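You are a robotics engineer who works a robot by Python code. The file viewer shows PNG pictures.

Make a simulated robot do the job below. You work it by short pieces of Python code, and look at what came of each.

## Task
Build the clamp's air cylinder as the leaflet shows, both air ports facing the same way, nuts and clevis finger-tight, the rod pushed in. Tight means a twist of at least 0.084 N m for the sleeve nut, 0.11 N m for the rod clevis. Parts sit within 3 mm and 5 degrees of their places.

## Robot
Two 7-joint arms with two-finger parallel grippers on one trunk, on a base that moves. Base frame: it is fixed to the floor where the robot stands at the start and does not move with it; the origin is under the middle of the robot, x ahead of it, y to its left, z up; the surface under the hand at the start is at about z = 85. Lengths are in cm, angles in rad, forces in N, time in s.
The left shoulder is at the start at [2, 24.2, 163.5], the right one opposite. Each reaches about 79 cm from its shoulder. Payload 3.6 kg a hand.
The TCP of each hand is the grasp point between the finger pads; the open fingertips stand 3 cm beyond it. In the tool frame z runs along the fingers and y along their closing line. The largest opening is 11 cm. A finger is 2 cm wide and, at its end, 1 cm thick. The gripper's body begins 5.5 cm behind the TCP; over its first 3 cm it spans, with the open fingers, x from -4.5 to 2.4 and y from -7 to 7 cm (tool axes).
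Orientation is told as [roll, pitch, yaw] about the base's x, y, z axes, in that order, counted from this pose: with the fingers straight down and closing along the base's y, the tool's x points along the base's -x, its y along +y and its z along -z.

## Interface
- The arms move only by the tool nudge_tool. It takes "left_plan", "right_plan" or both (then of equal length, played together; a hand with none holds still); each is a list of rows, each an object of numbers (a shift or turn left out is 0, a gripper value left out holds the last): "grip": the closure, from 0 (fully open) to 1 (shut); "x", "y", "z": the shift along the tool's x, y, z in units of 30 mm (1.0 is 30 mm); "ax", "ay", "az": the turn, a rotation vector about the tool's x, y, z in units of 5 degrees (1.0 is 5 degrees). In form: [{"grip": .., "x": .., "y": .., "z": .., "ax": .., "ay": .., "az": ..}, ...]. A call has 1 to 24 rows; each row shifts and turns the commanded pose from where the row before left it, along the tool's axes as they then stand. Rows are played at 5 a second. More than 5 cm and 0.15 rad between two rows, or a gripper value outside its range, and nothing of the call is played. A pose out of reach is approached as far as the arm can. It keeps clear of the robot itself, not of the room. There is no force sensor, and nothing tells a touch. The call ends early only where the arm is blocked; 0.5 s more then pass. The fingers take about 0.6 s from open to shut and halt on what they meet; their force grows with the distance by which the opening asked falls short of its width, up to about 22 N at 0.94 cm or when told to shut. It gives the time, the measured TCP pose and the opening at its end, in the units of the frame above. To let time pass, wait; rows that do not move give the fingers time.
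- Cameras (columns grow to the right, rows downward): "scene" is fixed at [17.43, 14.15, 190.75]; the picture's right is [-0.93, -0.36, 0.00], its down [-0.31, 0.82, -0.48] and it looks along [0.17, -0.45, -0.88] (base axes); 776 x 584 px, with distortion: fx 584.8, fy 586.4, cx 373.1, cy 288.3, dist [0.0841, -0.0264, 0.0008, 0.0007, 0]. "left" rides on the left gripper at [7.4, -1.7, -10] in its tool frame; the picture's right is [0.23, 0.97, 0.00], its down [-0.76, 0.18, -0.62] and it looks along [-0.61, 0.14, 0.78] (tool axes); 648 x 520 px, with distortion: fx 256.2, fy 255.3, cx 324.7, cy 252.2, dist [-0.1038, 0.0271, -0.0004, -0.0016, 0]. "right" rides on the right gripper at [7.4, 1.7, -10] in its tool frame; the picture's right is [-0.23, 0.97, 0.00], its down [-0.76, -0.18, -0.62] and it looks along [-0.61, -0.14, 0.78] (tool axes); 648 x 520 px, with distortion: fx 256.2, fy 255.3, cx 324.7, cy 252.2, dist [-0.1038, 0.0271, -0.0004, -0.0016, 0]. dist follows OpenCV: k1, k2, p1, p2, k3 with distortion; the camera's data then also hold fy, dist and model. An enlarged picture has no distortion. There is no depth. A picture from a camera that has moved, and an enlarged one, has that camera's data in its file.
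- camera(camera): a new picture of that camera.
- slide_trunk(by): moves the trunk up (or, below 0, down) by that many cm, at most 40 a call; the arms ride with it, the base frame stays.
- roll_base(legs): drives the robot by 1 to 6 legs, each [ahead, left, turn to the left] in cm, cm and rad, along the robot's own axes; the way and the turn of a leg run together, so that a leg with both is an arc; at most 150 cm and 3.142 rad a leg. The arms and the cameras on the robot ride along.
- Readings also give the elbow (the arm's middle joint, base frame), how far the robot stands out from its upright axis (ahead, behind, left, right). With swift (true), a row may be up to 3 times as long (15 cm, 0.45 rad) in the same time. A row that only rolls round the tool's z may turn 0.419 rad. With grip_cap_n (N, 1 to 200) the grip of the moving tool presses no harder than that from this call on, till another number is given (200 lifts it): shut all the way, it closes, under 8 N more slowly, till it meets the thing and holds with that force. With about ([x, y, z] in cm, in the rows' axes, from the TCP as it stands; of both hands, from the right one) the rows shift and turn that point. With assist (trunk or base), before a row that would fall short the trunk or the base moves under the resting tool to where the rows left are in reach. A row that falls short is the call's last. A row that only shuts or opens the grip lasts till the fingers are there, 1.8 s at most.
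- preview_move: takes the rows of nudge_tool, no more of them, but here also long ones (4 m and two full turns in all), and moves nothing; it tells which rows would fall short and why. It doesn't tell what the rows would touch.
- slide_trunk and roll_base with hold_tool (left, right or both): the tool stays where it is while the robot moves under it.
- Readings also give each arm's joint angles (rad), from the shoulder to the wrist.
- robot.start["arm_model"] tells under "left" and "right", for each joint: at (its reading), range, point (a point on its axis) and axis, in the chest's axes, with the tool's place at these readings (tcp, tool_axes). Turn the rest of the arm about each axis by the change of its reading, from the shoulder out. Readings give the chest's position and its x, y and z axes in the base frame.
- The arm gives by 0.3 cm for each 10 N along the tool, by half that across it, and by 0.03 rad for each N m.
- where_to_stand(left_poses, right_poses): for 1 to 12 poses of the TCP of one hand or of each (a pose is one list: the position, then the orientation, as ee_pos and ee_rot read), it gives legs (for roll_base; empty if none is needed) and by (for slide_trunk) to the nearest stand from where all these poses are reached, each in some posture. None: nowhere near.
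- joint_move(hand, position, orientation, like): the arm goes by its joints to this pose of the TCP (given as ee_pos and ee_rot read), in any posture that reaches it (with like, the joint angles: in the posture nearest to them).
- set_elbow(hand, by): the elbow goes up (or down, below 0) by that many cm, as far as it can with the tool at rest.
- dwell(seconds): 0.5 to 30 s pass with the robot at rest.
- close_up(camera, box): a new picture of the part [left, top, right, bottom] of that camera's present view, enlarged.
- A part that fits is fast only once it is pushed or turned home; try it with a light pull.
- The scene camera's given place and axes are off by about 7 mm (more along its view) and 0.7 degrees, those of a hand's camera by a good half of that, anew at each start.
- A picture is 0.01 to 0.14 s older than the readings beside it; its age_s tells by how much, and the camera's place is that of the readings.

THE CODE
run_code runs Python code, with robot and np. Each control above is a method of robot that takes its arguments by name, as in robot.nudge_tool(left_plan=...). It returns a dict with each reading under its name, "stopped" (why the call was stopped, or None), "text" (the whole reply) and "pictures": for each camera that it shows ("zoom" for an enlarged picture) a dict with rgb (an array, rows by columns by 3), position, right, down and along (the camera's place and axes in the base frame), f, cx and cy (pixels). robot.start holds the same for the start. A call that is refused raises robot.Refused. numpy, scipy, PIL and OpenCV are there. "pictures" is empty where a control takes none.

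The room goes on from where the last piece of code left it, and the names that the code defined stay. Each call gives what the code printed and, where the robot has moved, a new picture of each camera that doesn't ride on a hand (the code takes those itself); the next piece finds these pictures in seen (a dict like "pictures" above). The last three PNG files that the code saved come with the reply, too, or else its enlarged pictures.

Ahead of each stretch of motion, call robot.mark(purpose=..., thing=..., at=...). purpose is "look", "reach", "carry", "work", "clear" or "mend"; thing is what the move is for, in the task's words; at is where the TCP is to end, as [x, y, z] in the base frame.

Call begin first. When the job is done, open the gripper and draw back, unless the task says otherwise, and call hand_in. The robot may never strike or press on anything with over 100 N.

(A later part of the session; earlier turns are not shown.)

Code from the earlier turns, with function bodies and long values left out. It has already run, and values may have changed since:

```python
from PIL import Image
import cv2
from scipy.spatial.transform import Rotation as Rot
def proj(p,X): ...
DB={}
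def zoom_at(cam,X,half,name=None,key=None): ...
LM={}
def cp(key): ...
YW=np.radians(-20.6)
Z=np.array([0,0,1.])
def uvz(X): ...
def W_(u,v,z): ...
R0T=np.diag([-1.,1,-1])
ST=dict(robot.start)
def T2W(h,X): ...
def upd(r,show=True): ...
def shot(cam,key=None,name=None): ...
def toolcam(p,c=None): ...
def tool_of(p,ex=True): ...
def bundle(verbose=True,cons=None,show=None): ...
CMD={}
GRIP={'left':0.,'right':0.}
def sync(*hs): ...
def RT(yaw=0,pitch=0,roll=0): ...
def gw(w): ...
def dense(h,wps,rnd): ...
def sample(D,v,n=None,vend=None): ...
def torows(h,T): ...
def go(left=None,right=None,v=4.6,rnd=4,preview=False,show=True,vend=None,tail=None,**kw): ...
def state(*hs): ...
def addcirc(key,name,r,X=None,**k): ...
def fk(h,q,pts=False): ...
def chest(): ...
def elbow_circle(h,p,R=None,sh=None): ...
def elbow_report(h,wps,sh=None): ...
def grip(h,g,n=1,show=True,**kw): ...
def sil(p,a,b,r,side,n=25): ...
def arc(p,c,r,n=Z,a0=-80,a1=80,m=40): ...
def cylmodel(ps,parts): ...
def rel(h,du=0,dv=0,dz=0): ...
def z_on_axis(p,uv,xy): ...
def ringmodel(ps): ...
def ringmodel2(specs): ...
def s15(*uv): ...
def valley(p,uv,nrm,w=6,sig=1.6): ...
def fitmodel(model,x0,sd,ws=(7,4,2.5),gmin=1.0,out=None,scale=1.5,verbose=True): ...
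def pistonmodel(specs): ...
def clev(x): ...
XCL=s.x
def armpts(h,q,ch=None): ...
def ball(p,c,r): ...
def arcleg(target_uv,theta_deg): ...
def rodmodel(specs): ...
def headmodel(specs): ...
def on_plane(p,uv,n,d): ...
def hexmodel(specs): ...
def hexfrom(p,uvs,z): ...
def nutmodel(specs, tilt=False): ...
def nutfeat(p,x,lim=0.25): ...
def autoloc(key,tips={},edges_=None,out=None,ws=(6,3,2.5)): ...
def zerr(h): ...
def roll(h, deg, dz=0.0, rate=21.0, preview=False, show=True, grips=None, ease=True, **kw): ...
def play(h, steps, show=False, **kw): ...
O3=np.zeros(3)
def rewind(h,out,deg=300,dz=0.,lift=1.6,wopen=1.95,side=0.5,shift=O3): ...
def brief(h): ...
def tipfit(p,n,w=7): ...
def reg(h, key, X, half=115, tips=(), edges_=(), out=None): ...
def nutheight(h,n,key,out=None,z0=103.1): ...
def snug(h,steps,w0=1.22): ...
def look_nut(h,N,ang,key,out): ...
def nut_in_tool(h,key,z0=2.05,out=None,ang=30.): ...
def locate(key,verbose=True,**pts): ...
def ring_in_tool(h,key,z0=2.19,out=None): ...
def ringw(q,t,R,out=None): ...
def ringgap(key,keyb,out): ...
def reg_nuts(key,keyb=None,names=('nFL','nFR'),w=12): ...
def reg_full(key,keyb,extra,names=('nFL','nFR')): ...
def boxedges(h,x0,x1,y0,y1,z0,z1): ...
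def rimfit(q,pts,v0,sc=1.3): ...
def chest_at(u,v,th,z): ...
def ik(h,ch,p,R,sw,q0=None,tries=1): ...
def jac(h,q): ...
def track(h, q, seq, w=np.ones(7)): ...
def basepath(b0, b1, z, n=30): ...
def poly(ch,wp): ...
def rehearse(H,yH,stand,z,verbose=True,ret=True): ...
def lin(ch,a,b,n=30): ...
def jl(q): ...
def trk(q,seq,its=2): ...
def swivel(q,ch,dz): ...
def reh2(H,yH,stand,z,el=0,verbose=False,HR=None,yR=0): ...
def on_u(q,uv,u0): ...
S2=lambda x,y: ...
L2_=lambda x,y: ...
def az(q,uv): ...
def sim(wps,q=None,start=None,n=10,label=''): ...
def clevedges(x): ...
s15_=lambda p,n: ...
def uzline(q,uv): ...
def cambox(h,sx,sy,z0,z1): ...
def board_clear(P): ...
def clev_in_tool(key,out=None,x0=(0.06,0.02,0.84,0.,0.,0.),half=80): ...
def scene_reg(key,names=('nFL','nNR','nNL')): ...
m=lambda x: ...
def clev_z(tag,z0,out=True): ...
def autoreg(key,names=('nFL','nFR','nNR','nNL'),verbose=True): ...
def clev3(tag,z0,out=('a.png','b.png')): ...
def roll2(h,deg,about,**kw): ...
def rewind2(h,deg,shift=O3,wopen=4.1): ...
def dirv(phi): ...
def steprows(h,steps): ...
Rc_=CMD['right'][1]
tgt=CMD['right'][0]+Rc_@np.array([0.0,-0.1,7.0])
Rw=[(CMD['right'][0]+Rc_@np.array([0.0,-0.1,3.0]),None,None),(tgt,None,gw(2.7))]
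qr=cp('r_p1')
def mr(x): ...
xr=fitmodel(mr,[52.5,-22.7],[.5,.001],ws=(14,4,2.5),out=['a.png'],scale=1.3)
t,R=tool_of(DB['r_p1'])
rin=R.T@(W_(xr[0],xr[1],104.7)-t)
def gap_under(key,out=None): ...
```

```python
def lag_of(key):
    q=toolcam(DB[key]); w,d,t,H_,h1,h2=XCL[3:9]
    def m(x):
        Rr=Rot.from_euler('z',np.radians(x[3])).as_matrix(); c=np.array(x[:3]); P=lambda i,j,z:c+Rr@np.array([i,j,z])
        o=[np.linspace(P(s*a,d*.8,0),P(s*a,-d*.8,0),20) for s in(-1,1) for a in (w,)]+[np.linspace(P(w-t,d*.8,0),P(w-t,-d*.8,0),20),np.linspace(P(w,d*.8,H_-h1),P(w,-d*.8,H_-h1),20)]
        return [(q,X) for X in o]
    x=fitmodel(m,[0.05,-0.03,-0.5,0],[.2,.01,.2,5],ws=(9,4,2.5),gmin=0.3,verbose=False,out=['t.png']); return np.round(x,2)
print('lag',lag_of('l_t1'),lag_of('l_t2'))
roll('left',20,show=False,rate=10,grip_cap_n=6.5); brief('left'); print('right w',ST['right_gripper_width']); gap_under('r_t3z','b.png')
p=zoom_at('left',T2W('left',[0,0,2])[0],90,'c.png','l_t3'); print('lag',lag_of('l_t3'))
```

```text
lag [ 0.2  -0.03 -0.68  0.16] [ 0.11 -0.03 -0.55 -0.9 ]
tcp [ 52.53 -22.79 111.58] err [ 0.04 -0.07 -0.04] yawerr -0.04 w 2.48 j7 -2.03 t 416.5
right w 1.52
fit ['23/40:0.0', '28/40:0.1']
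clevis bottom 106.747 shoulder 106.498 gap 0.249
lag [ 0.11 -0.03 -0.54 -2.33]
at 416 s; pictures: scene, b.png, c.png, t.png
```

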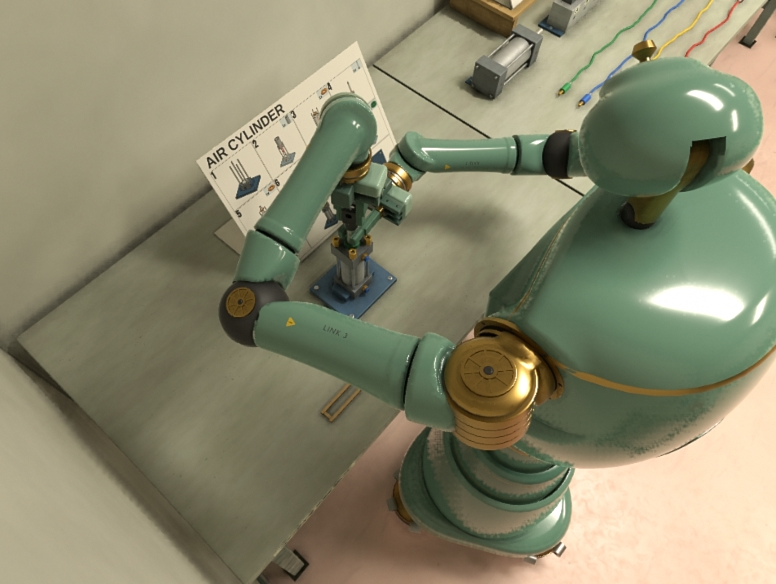

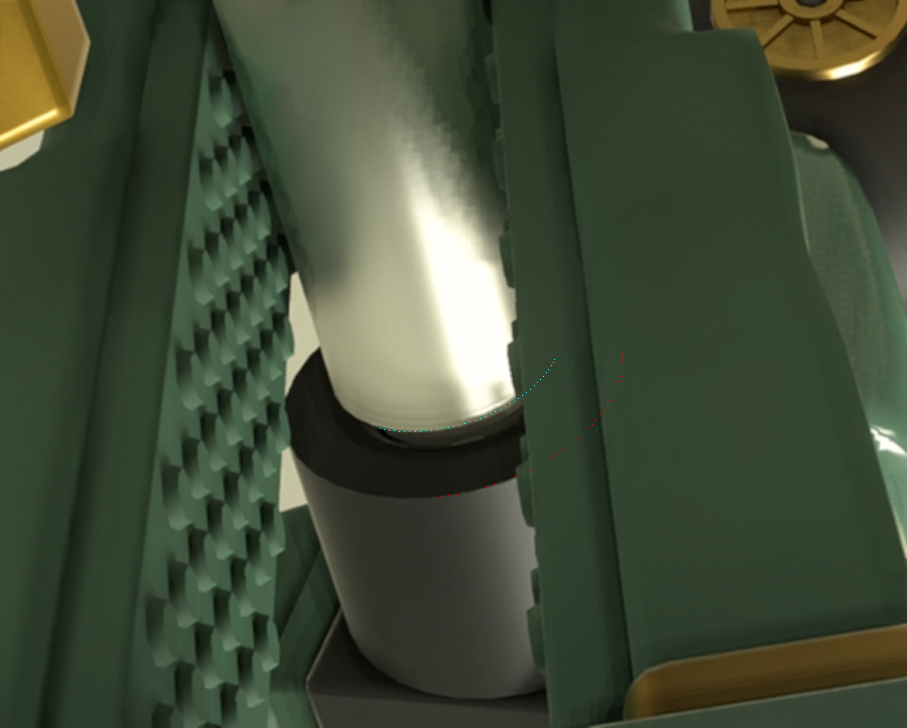

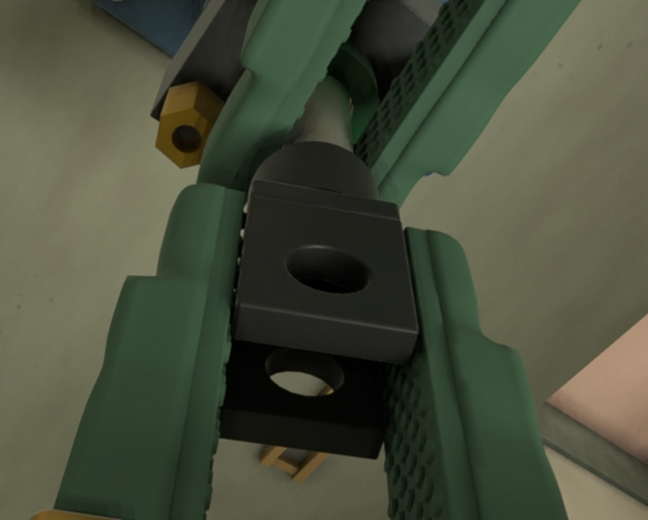

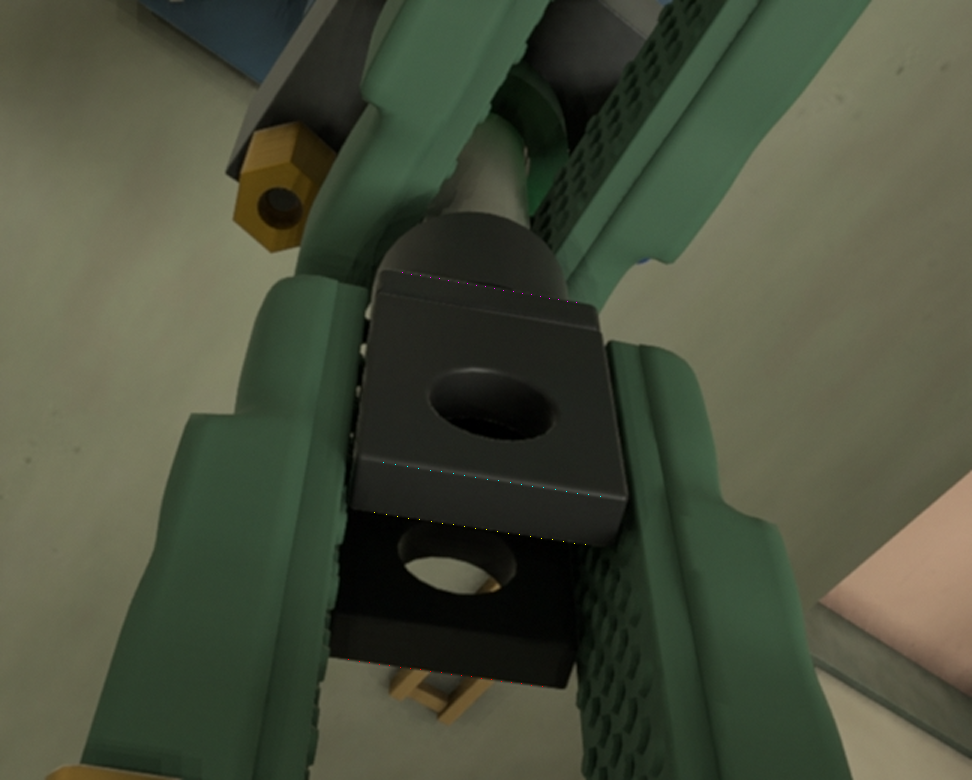

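```python
state()
for k in ['r_p1','r_t1','r_t1z','r_t2z0','r_t2z1','r_t3z']:
    t,R=tool_of(DB[k]); print(k,uvz(t-CMD['right'][0]),np.round(np.degrees(Rot.from_matrix(R@CMD['right'][1].T).as_rotvec()),2))
# image-based: pixel direction of fixed features in the right camera (same optical centre for all zooms)
def feat_shift(ka,kb,X,half=22):
    a,b=DB[ka],DB[kb]; ua=proj(cp(ka),X)[0]; s=b['f']/a['f']
    M=np.array([[s,0,b['cx']-s*a['cx']],[0,s,b['cy']-s*a['cy']]]); wa=cv2.warpAffine(a['rgb'],M,(b['rgb'].shape[1],b['rgb'].shape[0]),flags=cv2.INTER_CUBIC)
    return wa,b['rgb']
p=zoom_at('right',W_(52.47,-22.7,104.7),90,None,'r_t4')
wa,b=feat_shift('r_p1','r_t4',LM['nNR'])
g=lambda im:cv2.cvtColor(im,cv2.COLOR_RGB2GRAY)
Image.fromarray(cv2.resize(np.dstack([g(wa),g(b),g(b)]),None,fx=1.6,fy=1.6,interpolation=cv2.INTER_CUBIC)).save('a.png')
p=zoom_at('scene',W_(67,-48,89),28,'b.png','s_top')
```

```text
left uvz [ 52.57 -22.87 111.61] rpy [  0.2  -0.3 113. ] err [ 0.08 -0.15 -0.01] [ 0.33  0.24 -0.04] w 2.48 elbow [ 45.02   3.61 122.61] q [ 1.46  0.43 -1.24  1.82  2.36 -2.37 -2.03]
right uvz [ 52.75 -24.14 104.63] rpy [  7.2 -86.9  89.6] err [ 0.03  0.01 -0.15] [-0.02  0.41 -0.15] w 1.52 elbow [ 33.9  -62.64 105.15] q [ 0.78  0.35 -0.98  1.5   2.44 -1.03 -1.12]
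t 416.5 chest [ 12.27 -29.56 127.53]
r_p1 [-0.03 -0.01 -0.01] [0.04 0.14 0.13]
r_t1 [-0.08  0.15  0.06] [ 0.04  0.33 -0.15]
r_t1z [-0.08  0.15  0.06] [ 0.04  0.33 -0.15]
r_t2z0 [-0.05  0.12  0.09] [ 0.09  0.34 -0.02]
r_t2z1 [-0.08  0.14  0.03] [-0.    0.31 -0.13]
r_t3z [-0.07  0.15  0.03] [-0.02  0.34 -0.2 ]
at 416 s; pictures: a.png, b.png
```

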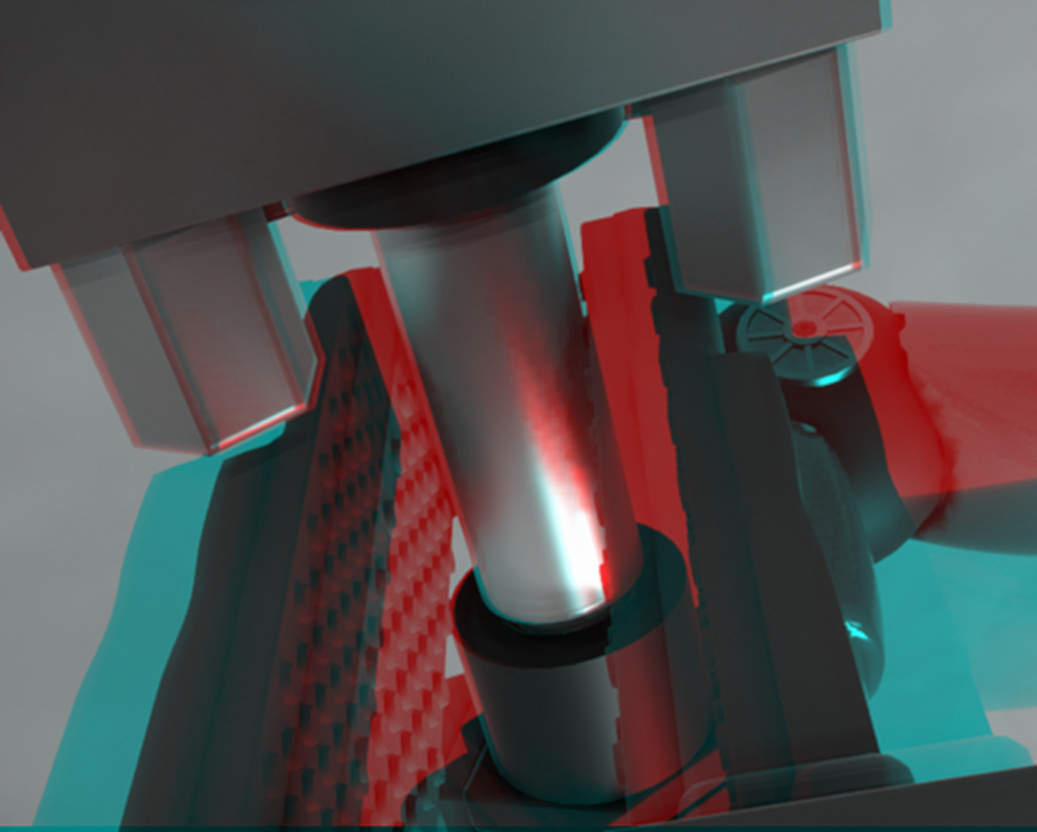

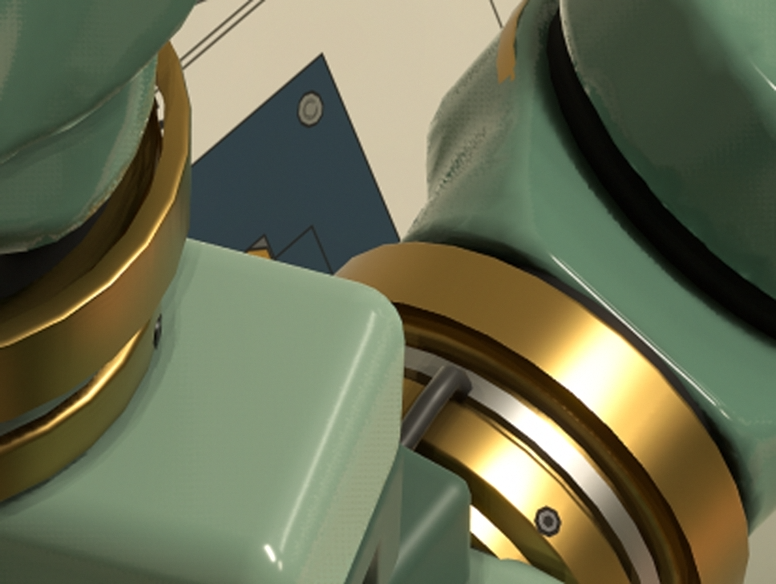

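```python
play('left',[(O3,0,gw(4.1)),(O3,-12,None),(O3,-23,None),(O3,-23,None),(O3,-22,None),(O3,-12.3,None),(O3,0,None),(O3,0,1.0)],grip_cap_n=200); state()
p=zoom_at('left',T2W('left',[0,0,2])[0],90,'c.png','l_t5')
yaw_now=np.degrees(Rot.from_matrix(Rot.from_euler('z',-YW).as_matrix()@CMD['left'][1]@R0T).as_euler('xyz'))[2]; print(yaw_now)
Rw=[(CMD['right'][0]-CMD['right'][1][:,2]*9,None,gw(3.2)),(W_(53,-44,108),None,gw(5))]
rest=yaw_now-(-270); print(rest)
Lst=[(O3,6,None),(O3,14,None),(O3,16,None),(O3,16,None)]+[(Z*-d,a,None) for d,a in zip([.25,.45,.45,.45,.45,.35,.25,.15],[8.4]*7+[rest-52-8.4*7])]+[(Z*-.12,0,None)]
lrows,lend,lg=steprows('left',Lst); rrows,rposes=torows('right',sample(dense('right',Rw,3),4.6,len(lrows)))
print([uvz(p_[0])[1] for p_ in rposes],uvz(lend[0]),Lst[-2][1]); print(robot.preview_move(left_plan=lrows,right_plan=rrows)['text'])
```

```text
left uvz [ 52.53 -22.85 111.57] rpy [-1.000e-01  0.000e+00 -1.546e+02] err [ 0.04 -0.13 -0.05] [0.11 0.01 0.09] w 2.39 elbow [ 44.54   5.03 129.41] q [ 1.71  0.47 -1.55  1.83  2.28 -1.96 -0.66]
right uvz [ 52.74 -24.14 104.59] rpy [  5.8 -86.7  91.4] err [ 0.02  0.02 -0.19] [-0.21  0.4   0.2 ] w 1.55 elbow [ 33.87 -62.77 105.18] q [ 0.78  0.34 -0.98  1.49  2.45 -1.04 -1.13]
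t 418.8 chest [ 12.39 -29.46 127.74]
-154.69999999999976
115.30000000000024
[np.float64(-24.62), np.float64(-26.02), np.float64(-27.88), np.float64(-29.74), np.float64(-31.6), np.float64(-33.46), np.float64(-35.29), np.float64(-37.1), np.float64(-38.92), np.float64(-40.73), np.float64(-42.55), np.float64(-43.64), np.float64(-44.0)] [ 52.49 -22.72 108.7 ] 4.5000000000002345
every row is in reach
at 419 s; pictures: scene, c.png
```

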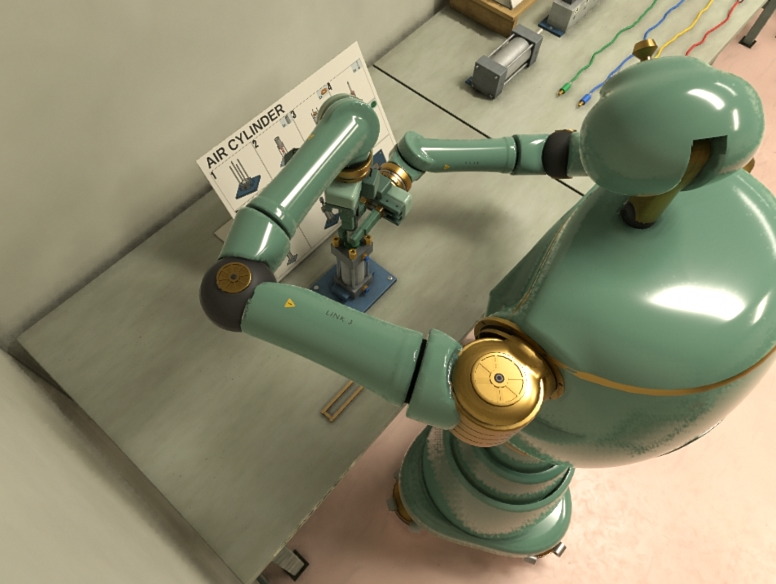

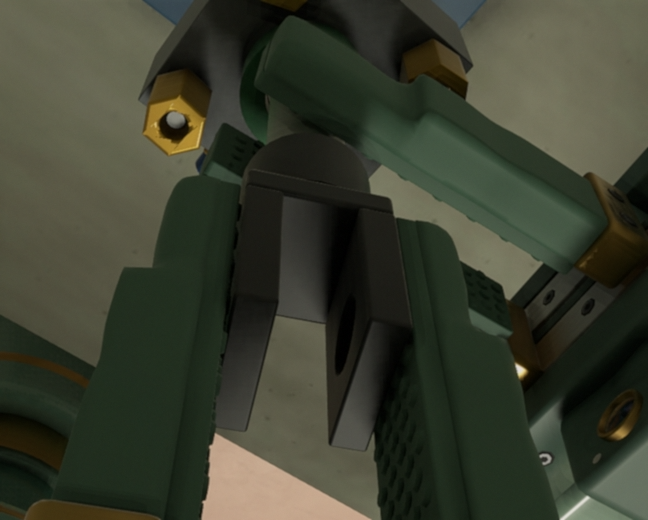

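```python
robot.mark(purpose='clear',thing='piston rod',at=list(map(float,Rw[-1][0])))
grip('right',gw(2.9),show=False)
rrows,rposes=torows('right',sample(dense('right',Rw,3),4.6,len(lrows)))
robot.mark(purpose='work',thing='piston rod',at=list(map(float,lend[0])))
r=robot.nudge_tool(left_plan=lrows,right_plan=rrows); upd(r,False)
if r.get('stopped'): print(r['text'][:400]); sync()
else:
    CMD['left']=lend; CMD['right']=rposes[-1]; GRIP['right']=rrows[-1]['grip']
state(); brief('left')
x9_=clev3('mb',104.02)
p=zoom_at('right',W_(52.44,-22.7,103),54,'c.png','r_f0')
```

```text
left uvz [ 52.46 -22.72 109.02] rpy [ 0.1 -0.2 89.4] err [-0.03  0.    0.32] [ 0.2   0.05 -0.59] w 2.39 elbow [ 44.06   3.25 119.45] q [ 1.32  0.4  -1.16  1.83  2.3  -2.47 -2.4 ]
right uvz [ 52.89 -43.83 107.94] rpy [  4.5 -86.9  92.8] err [-0.11  0.17 -0.06] [-0.07  0.27  0.37] w 4.98 elbow [ 28.22 -72.42 106.89] q [ 0.62  0.67 -0.58  1.57  2.75 -1.54 -0.95]
t 422.9 chest [ 12.29 -29.55 127.56]
tcp [ 52.47 -22.7  108.97] err [-0.02  0.02  0.27] yawerr -0.59 w 2.39 j7 -2.40 t 422.9
l_mb ['nFR', 'nNR'] [-0.06  -0.003 -0.   ]
fit ['38/40:0.1', '36/40:-0.0']
clevis bottom [ 52.465 -22.747 104.02 ] tcp [ 52.43 -22.7  108.92] in tool [ 0.07 -0.04  4.9 ]
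at 423 s; pictures: scene, a.png, b.png, c.png
```

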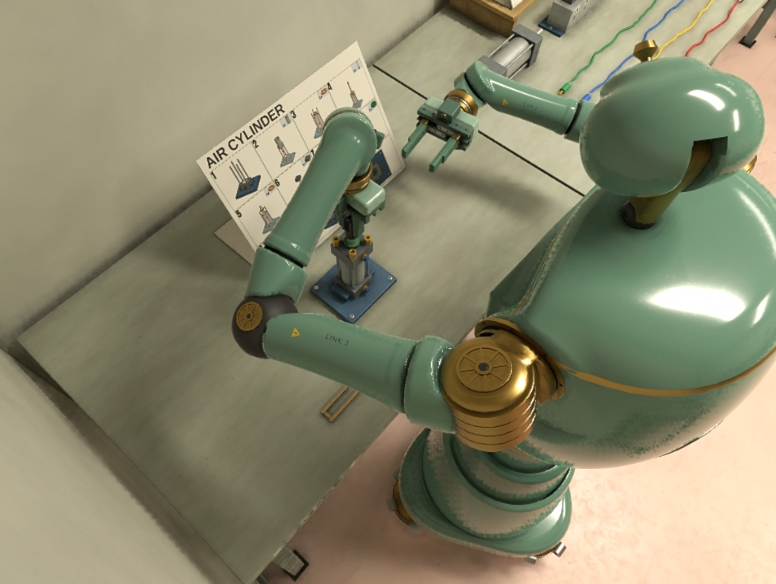

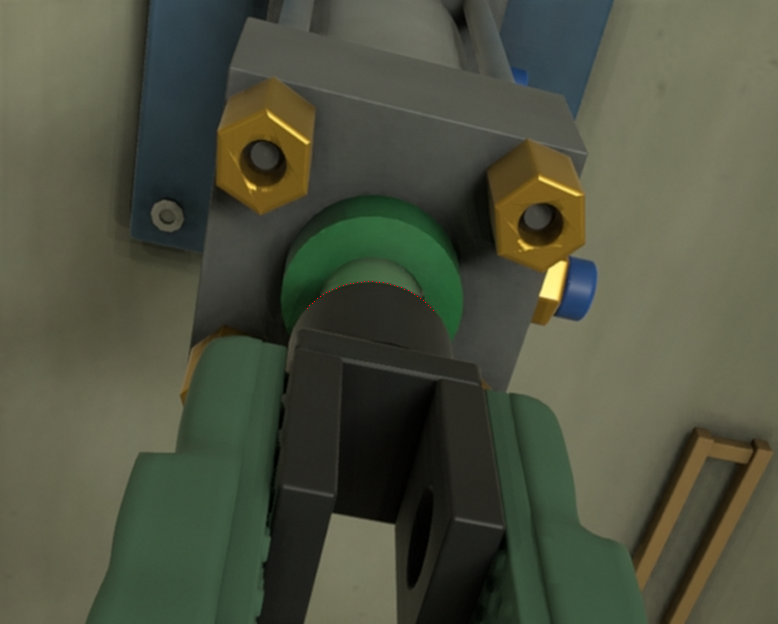

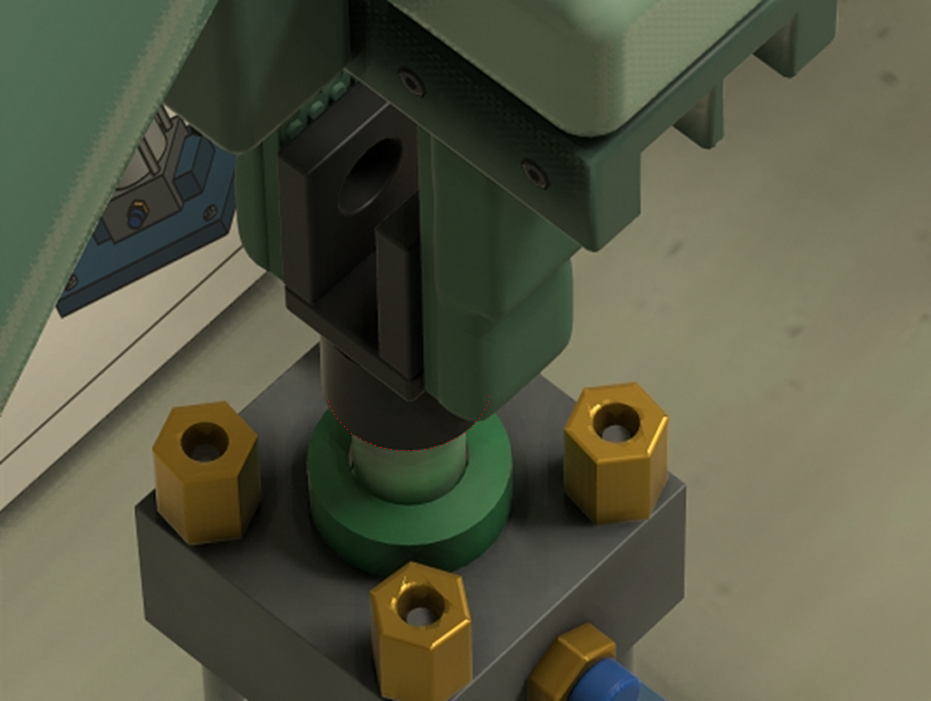

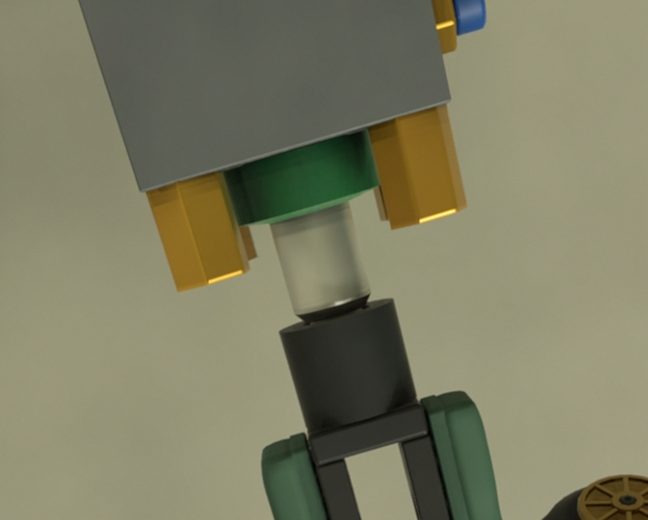

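```python
END=W_(46,-6,119)
robot.mark(purpose='clear',thing='rod clevis',at=list(map(float,END)))
play('left',[(Z*0.22,0,None),(O3,0,gw(4.5))])
Lw=[(rel('left',0,0,7),None,gw(6)),(END,RT(125),0.0)]
Rw=[(rel('right',-2,-4,2),None,0.0)]
go(left=Lw,right=Rw,preview=True)
go(left=Lw,right=Rw,rnd=2.5)
p=zoom_at('scene',W_(52.42,-22.7,98),62,'a.png','s_end'); p=zoom_at('scene',W_(60,-28,98),150,'b.png','s_end2'); p=zoom_at('right',W_(52.44,-22.7,98),130,'c.png','r_end')
```

```text
8 rows; every row is in reach
left uvz [ 46.01  -6.17 119.04] rpy [-1.000e-01 -2.000e-01  1.246e+02] err [ 0.01 -0.17  0.04] [ 0.25 -0.05 -0.35] w 10.75 elbow [ 34.49  19.04 129.66] q [ 1.74  1.02 -1.29  2.19  2.68 -2.32 -2.01]
right uvz [ 51.05 -47.97 109.94] rpy [  1.7 -87.   95.4] err [ 0.05  0.03 -0.06] [-0.    0.09  0.03] w 10.74 elbow [ 25.55 -74.69 107.76] q [ 0.55  0.76 -0.46  1.65  2.82 -1.61 -0.9 ]
t 425.9 chest [ 12.32 -29.61 127.6 ]
at 426 s; pictures: scene, a.png, b.png, c.png
```

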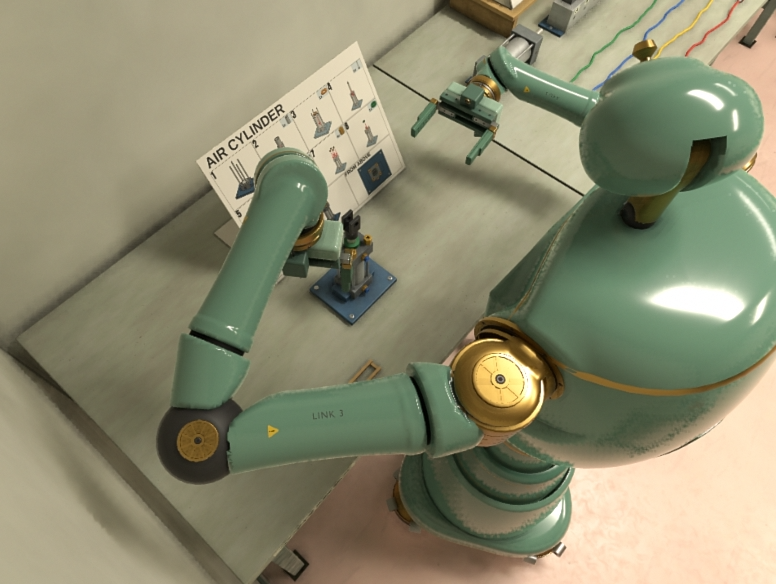

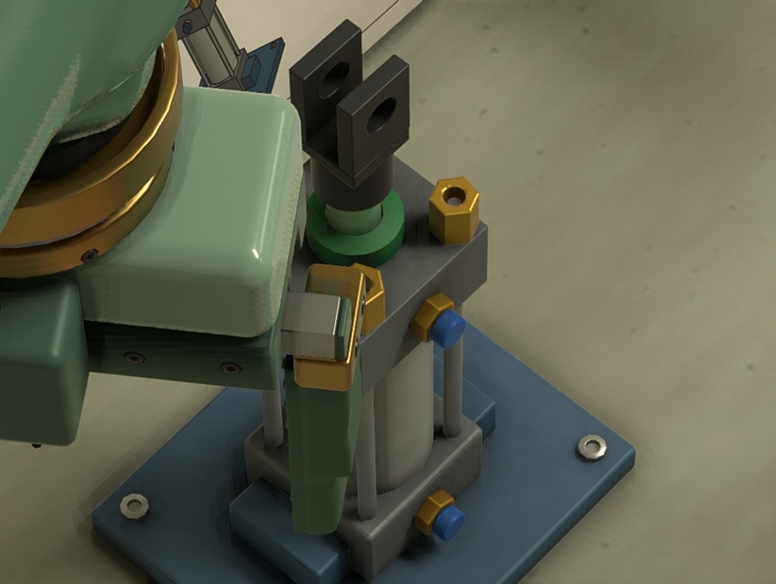

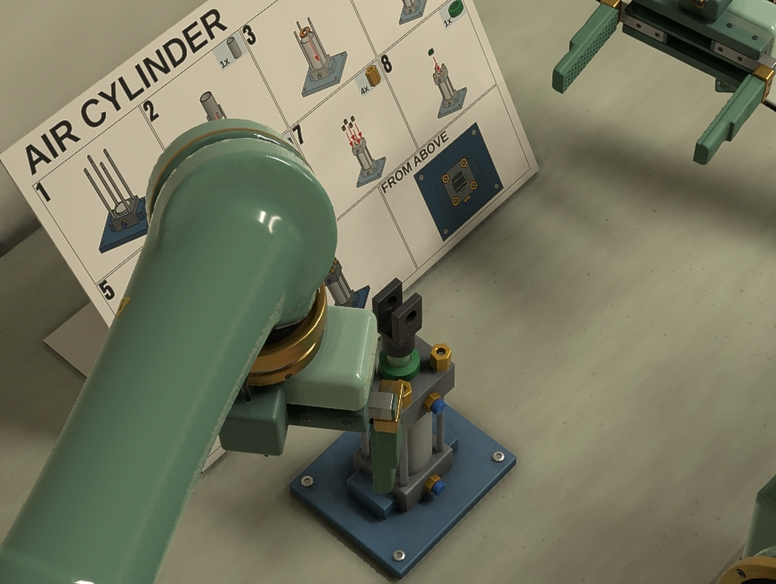

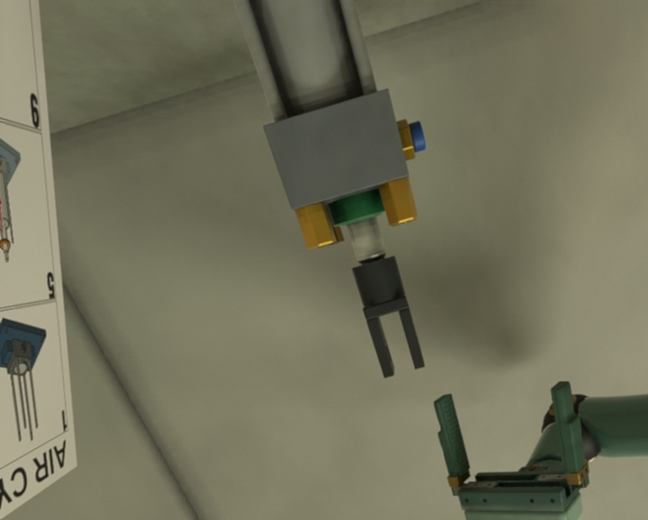

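```python
p=zoom_at('right',W_(52.44,-22.7,102.5),54,None,'r_end2'); Image.fromarray(cv2.resize(p['rgb'][100:420,124:524],None,fx=2.4,fy=2.4,interpolation=cv2.INTER_CUBIC)).save('a.png')
now=shot('scene','s_final')['rgb']; st=robot.start['pictures']['scene']['rgb']
g=lambda im:cv2.cvtColor(im,cv2.COLOR_RGB2GRAY)
Image.fromarray(cv2.resize(np.dstack([g(st),g(now),g(now)])[0:440,150:776],None,fx=1.7,fy=1.7,interpolation=cv2.INTER_CUBIC)).save('b.png')
p=zoom_at('left',W_(52.44,-22.7,101),70,'c.png','l_end')
```

```text
at 426 s; pictures: a.png, b.png, c.png
```

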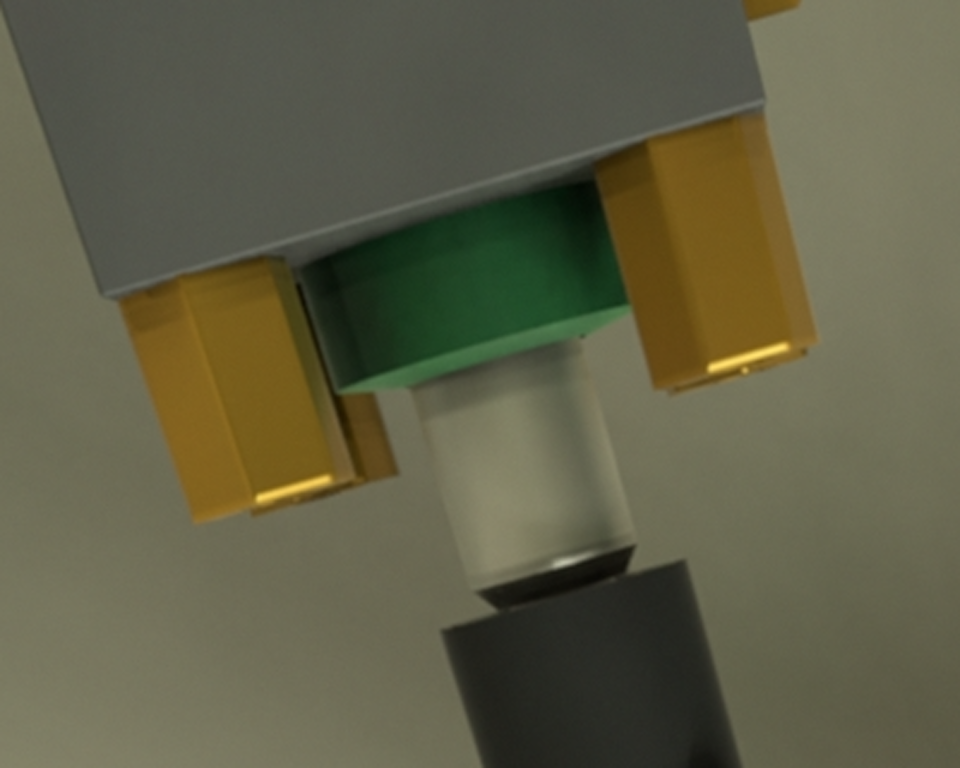

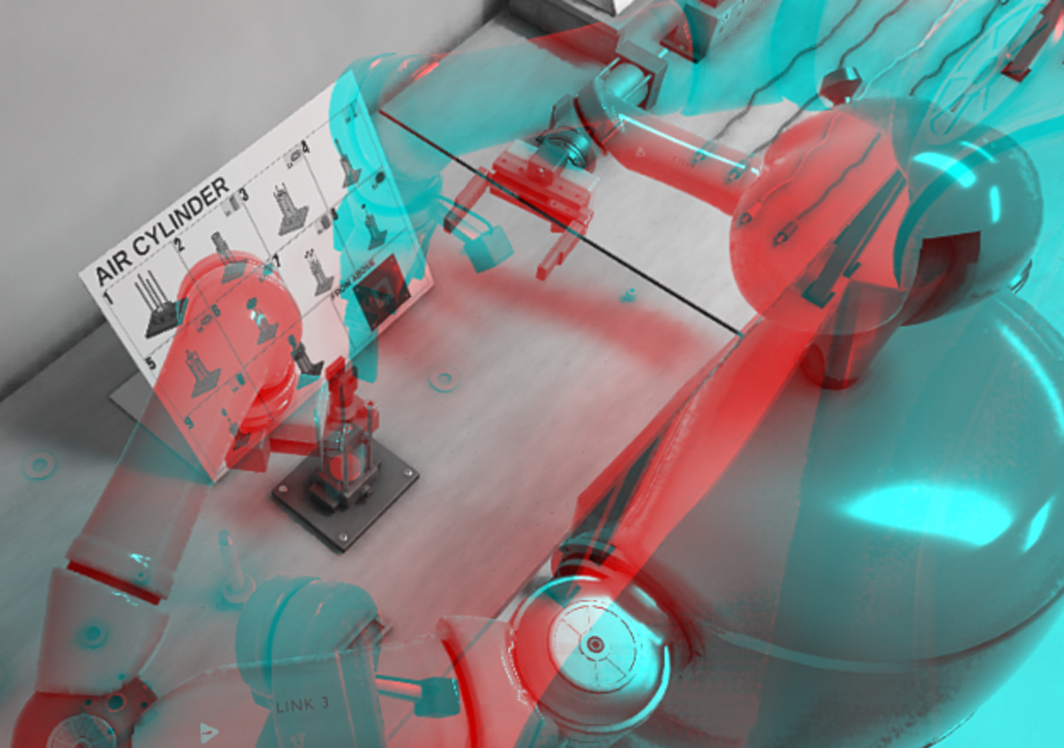

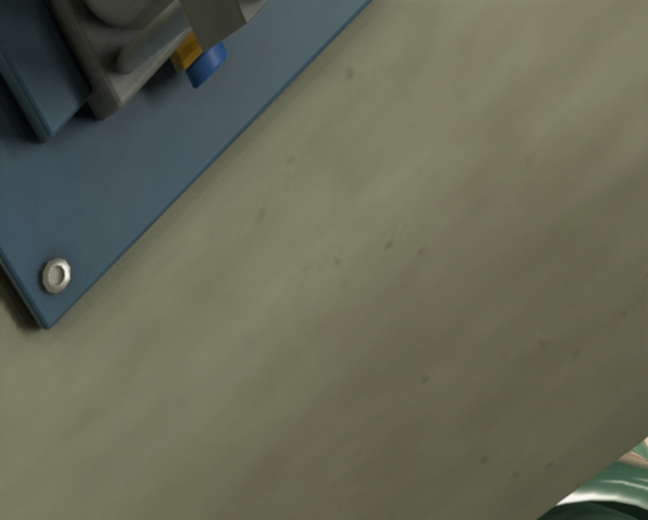

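Request:
hand_in()

```text
Handed in.
```

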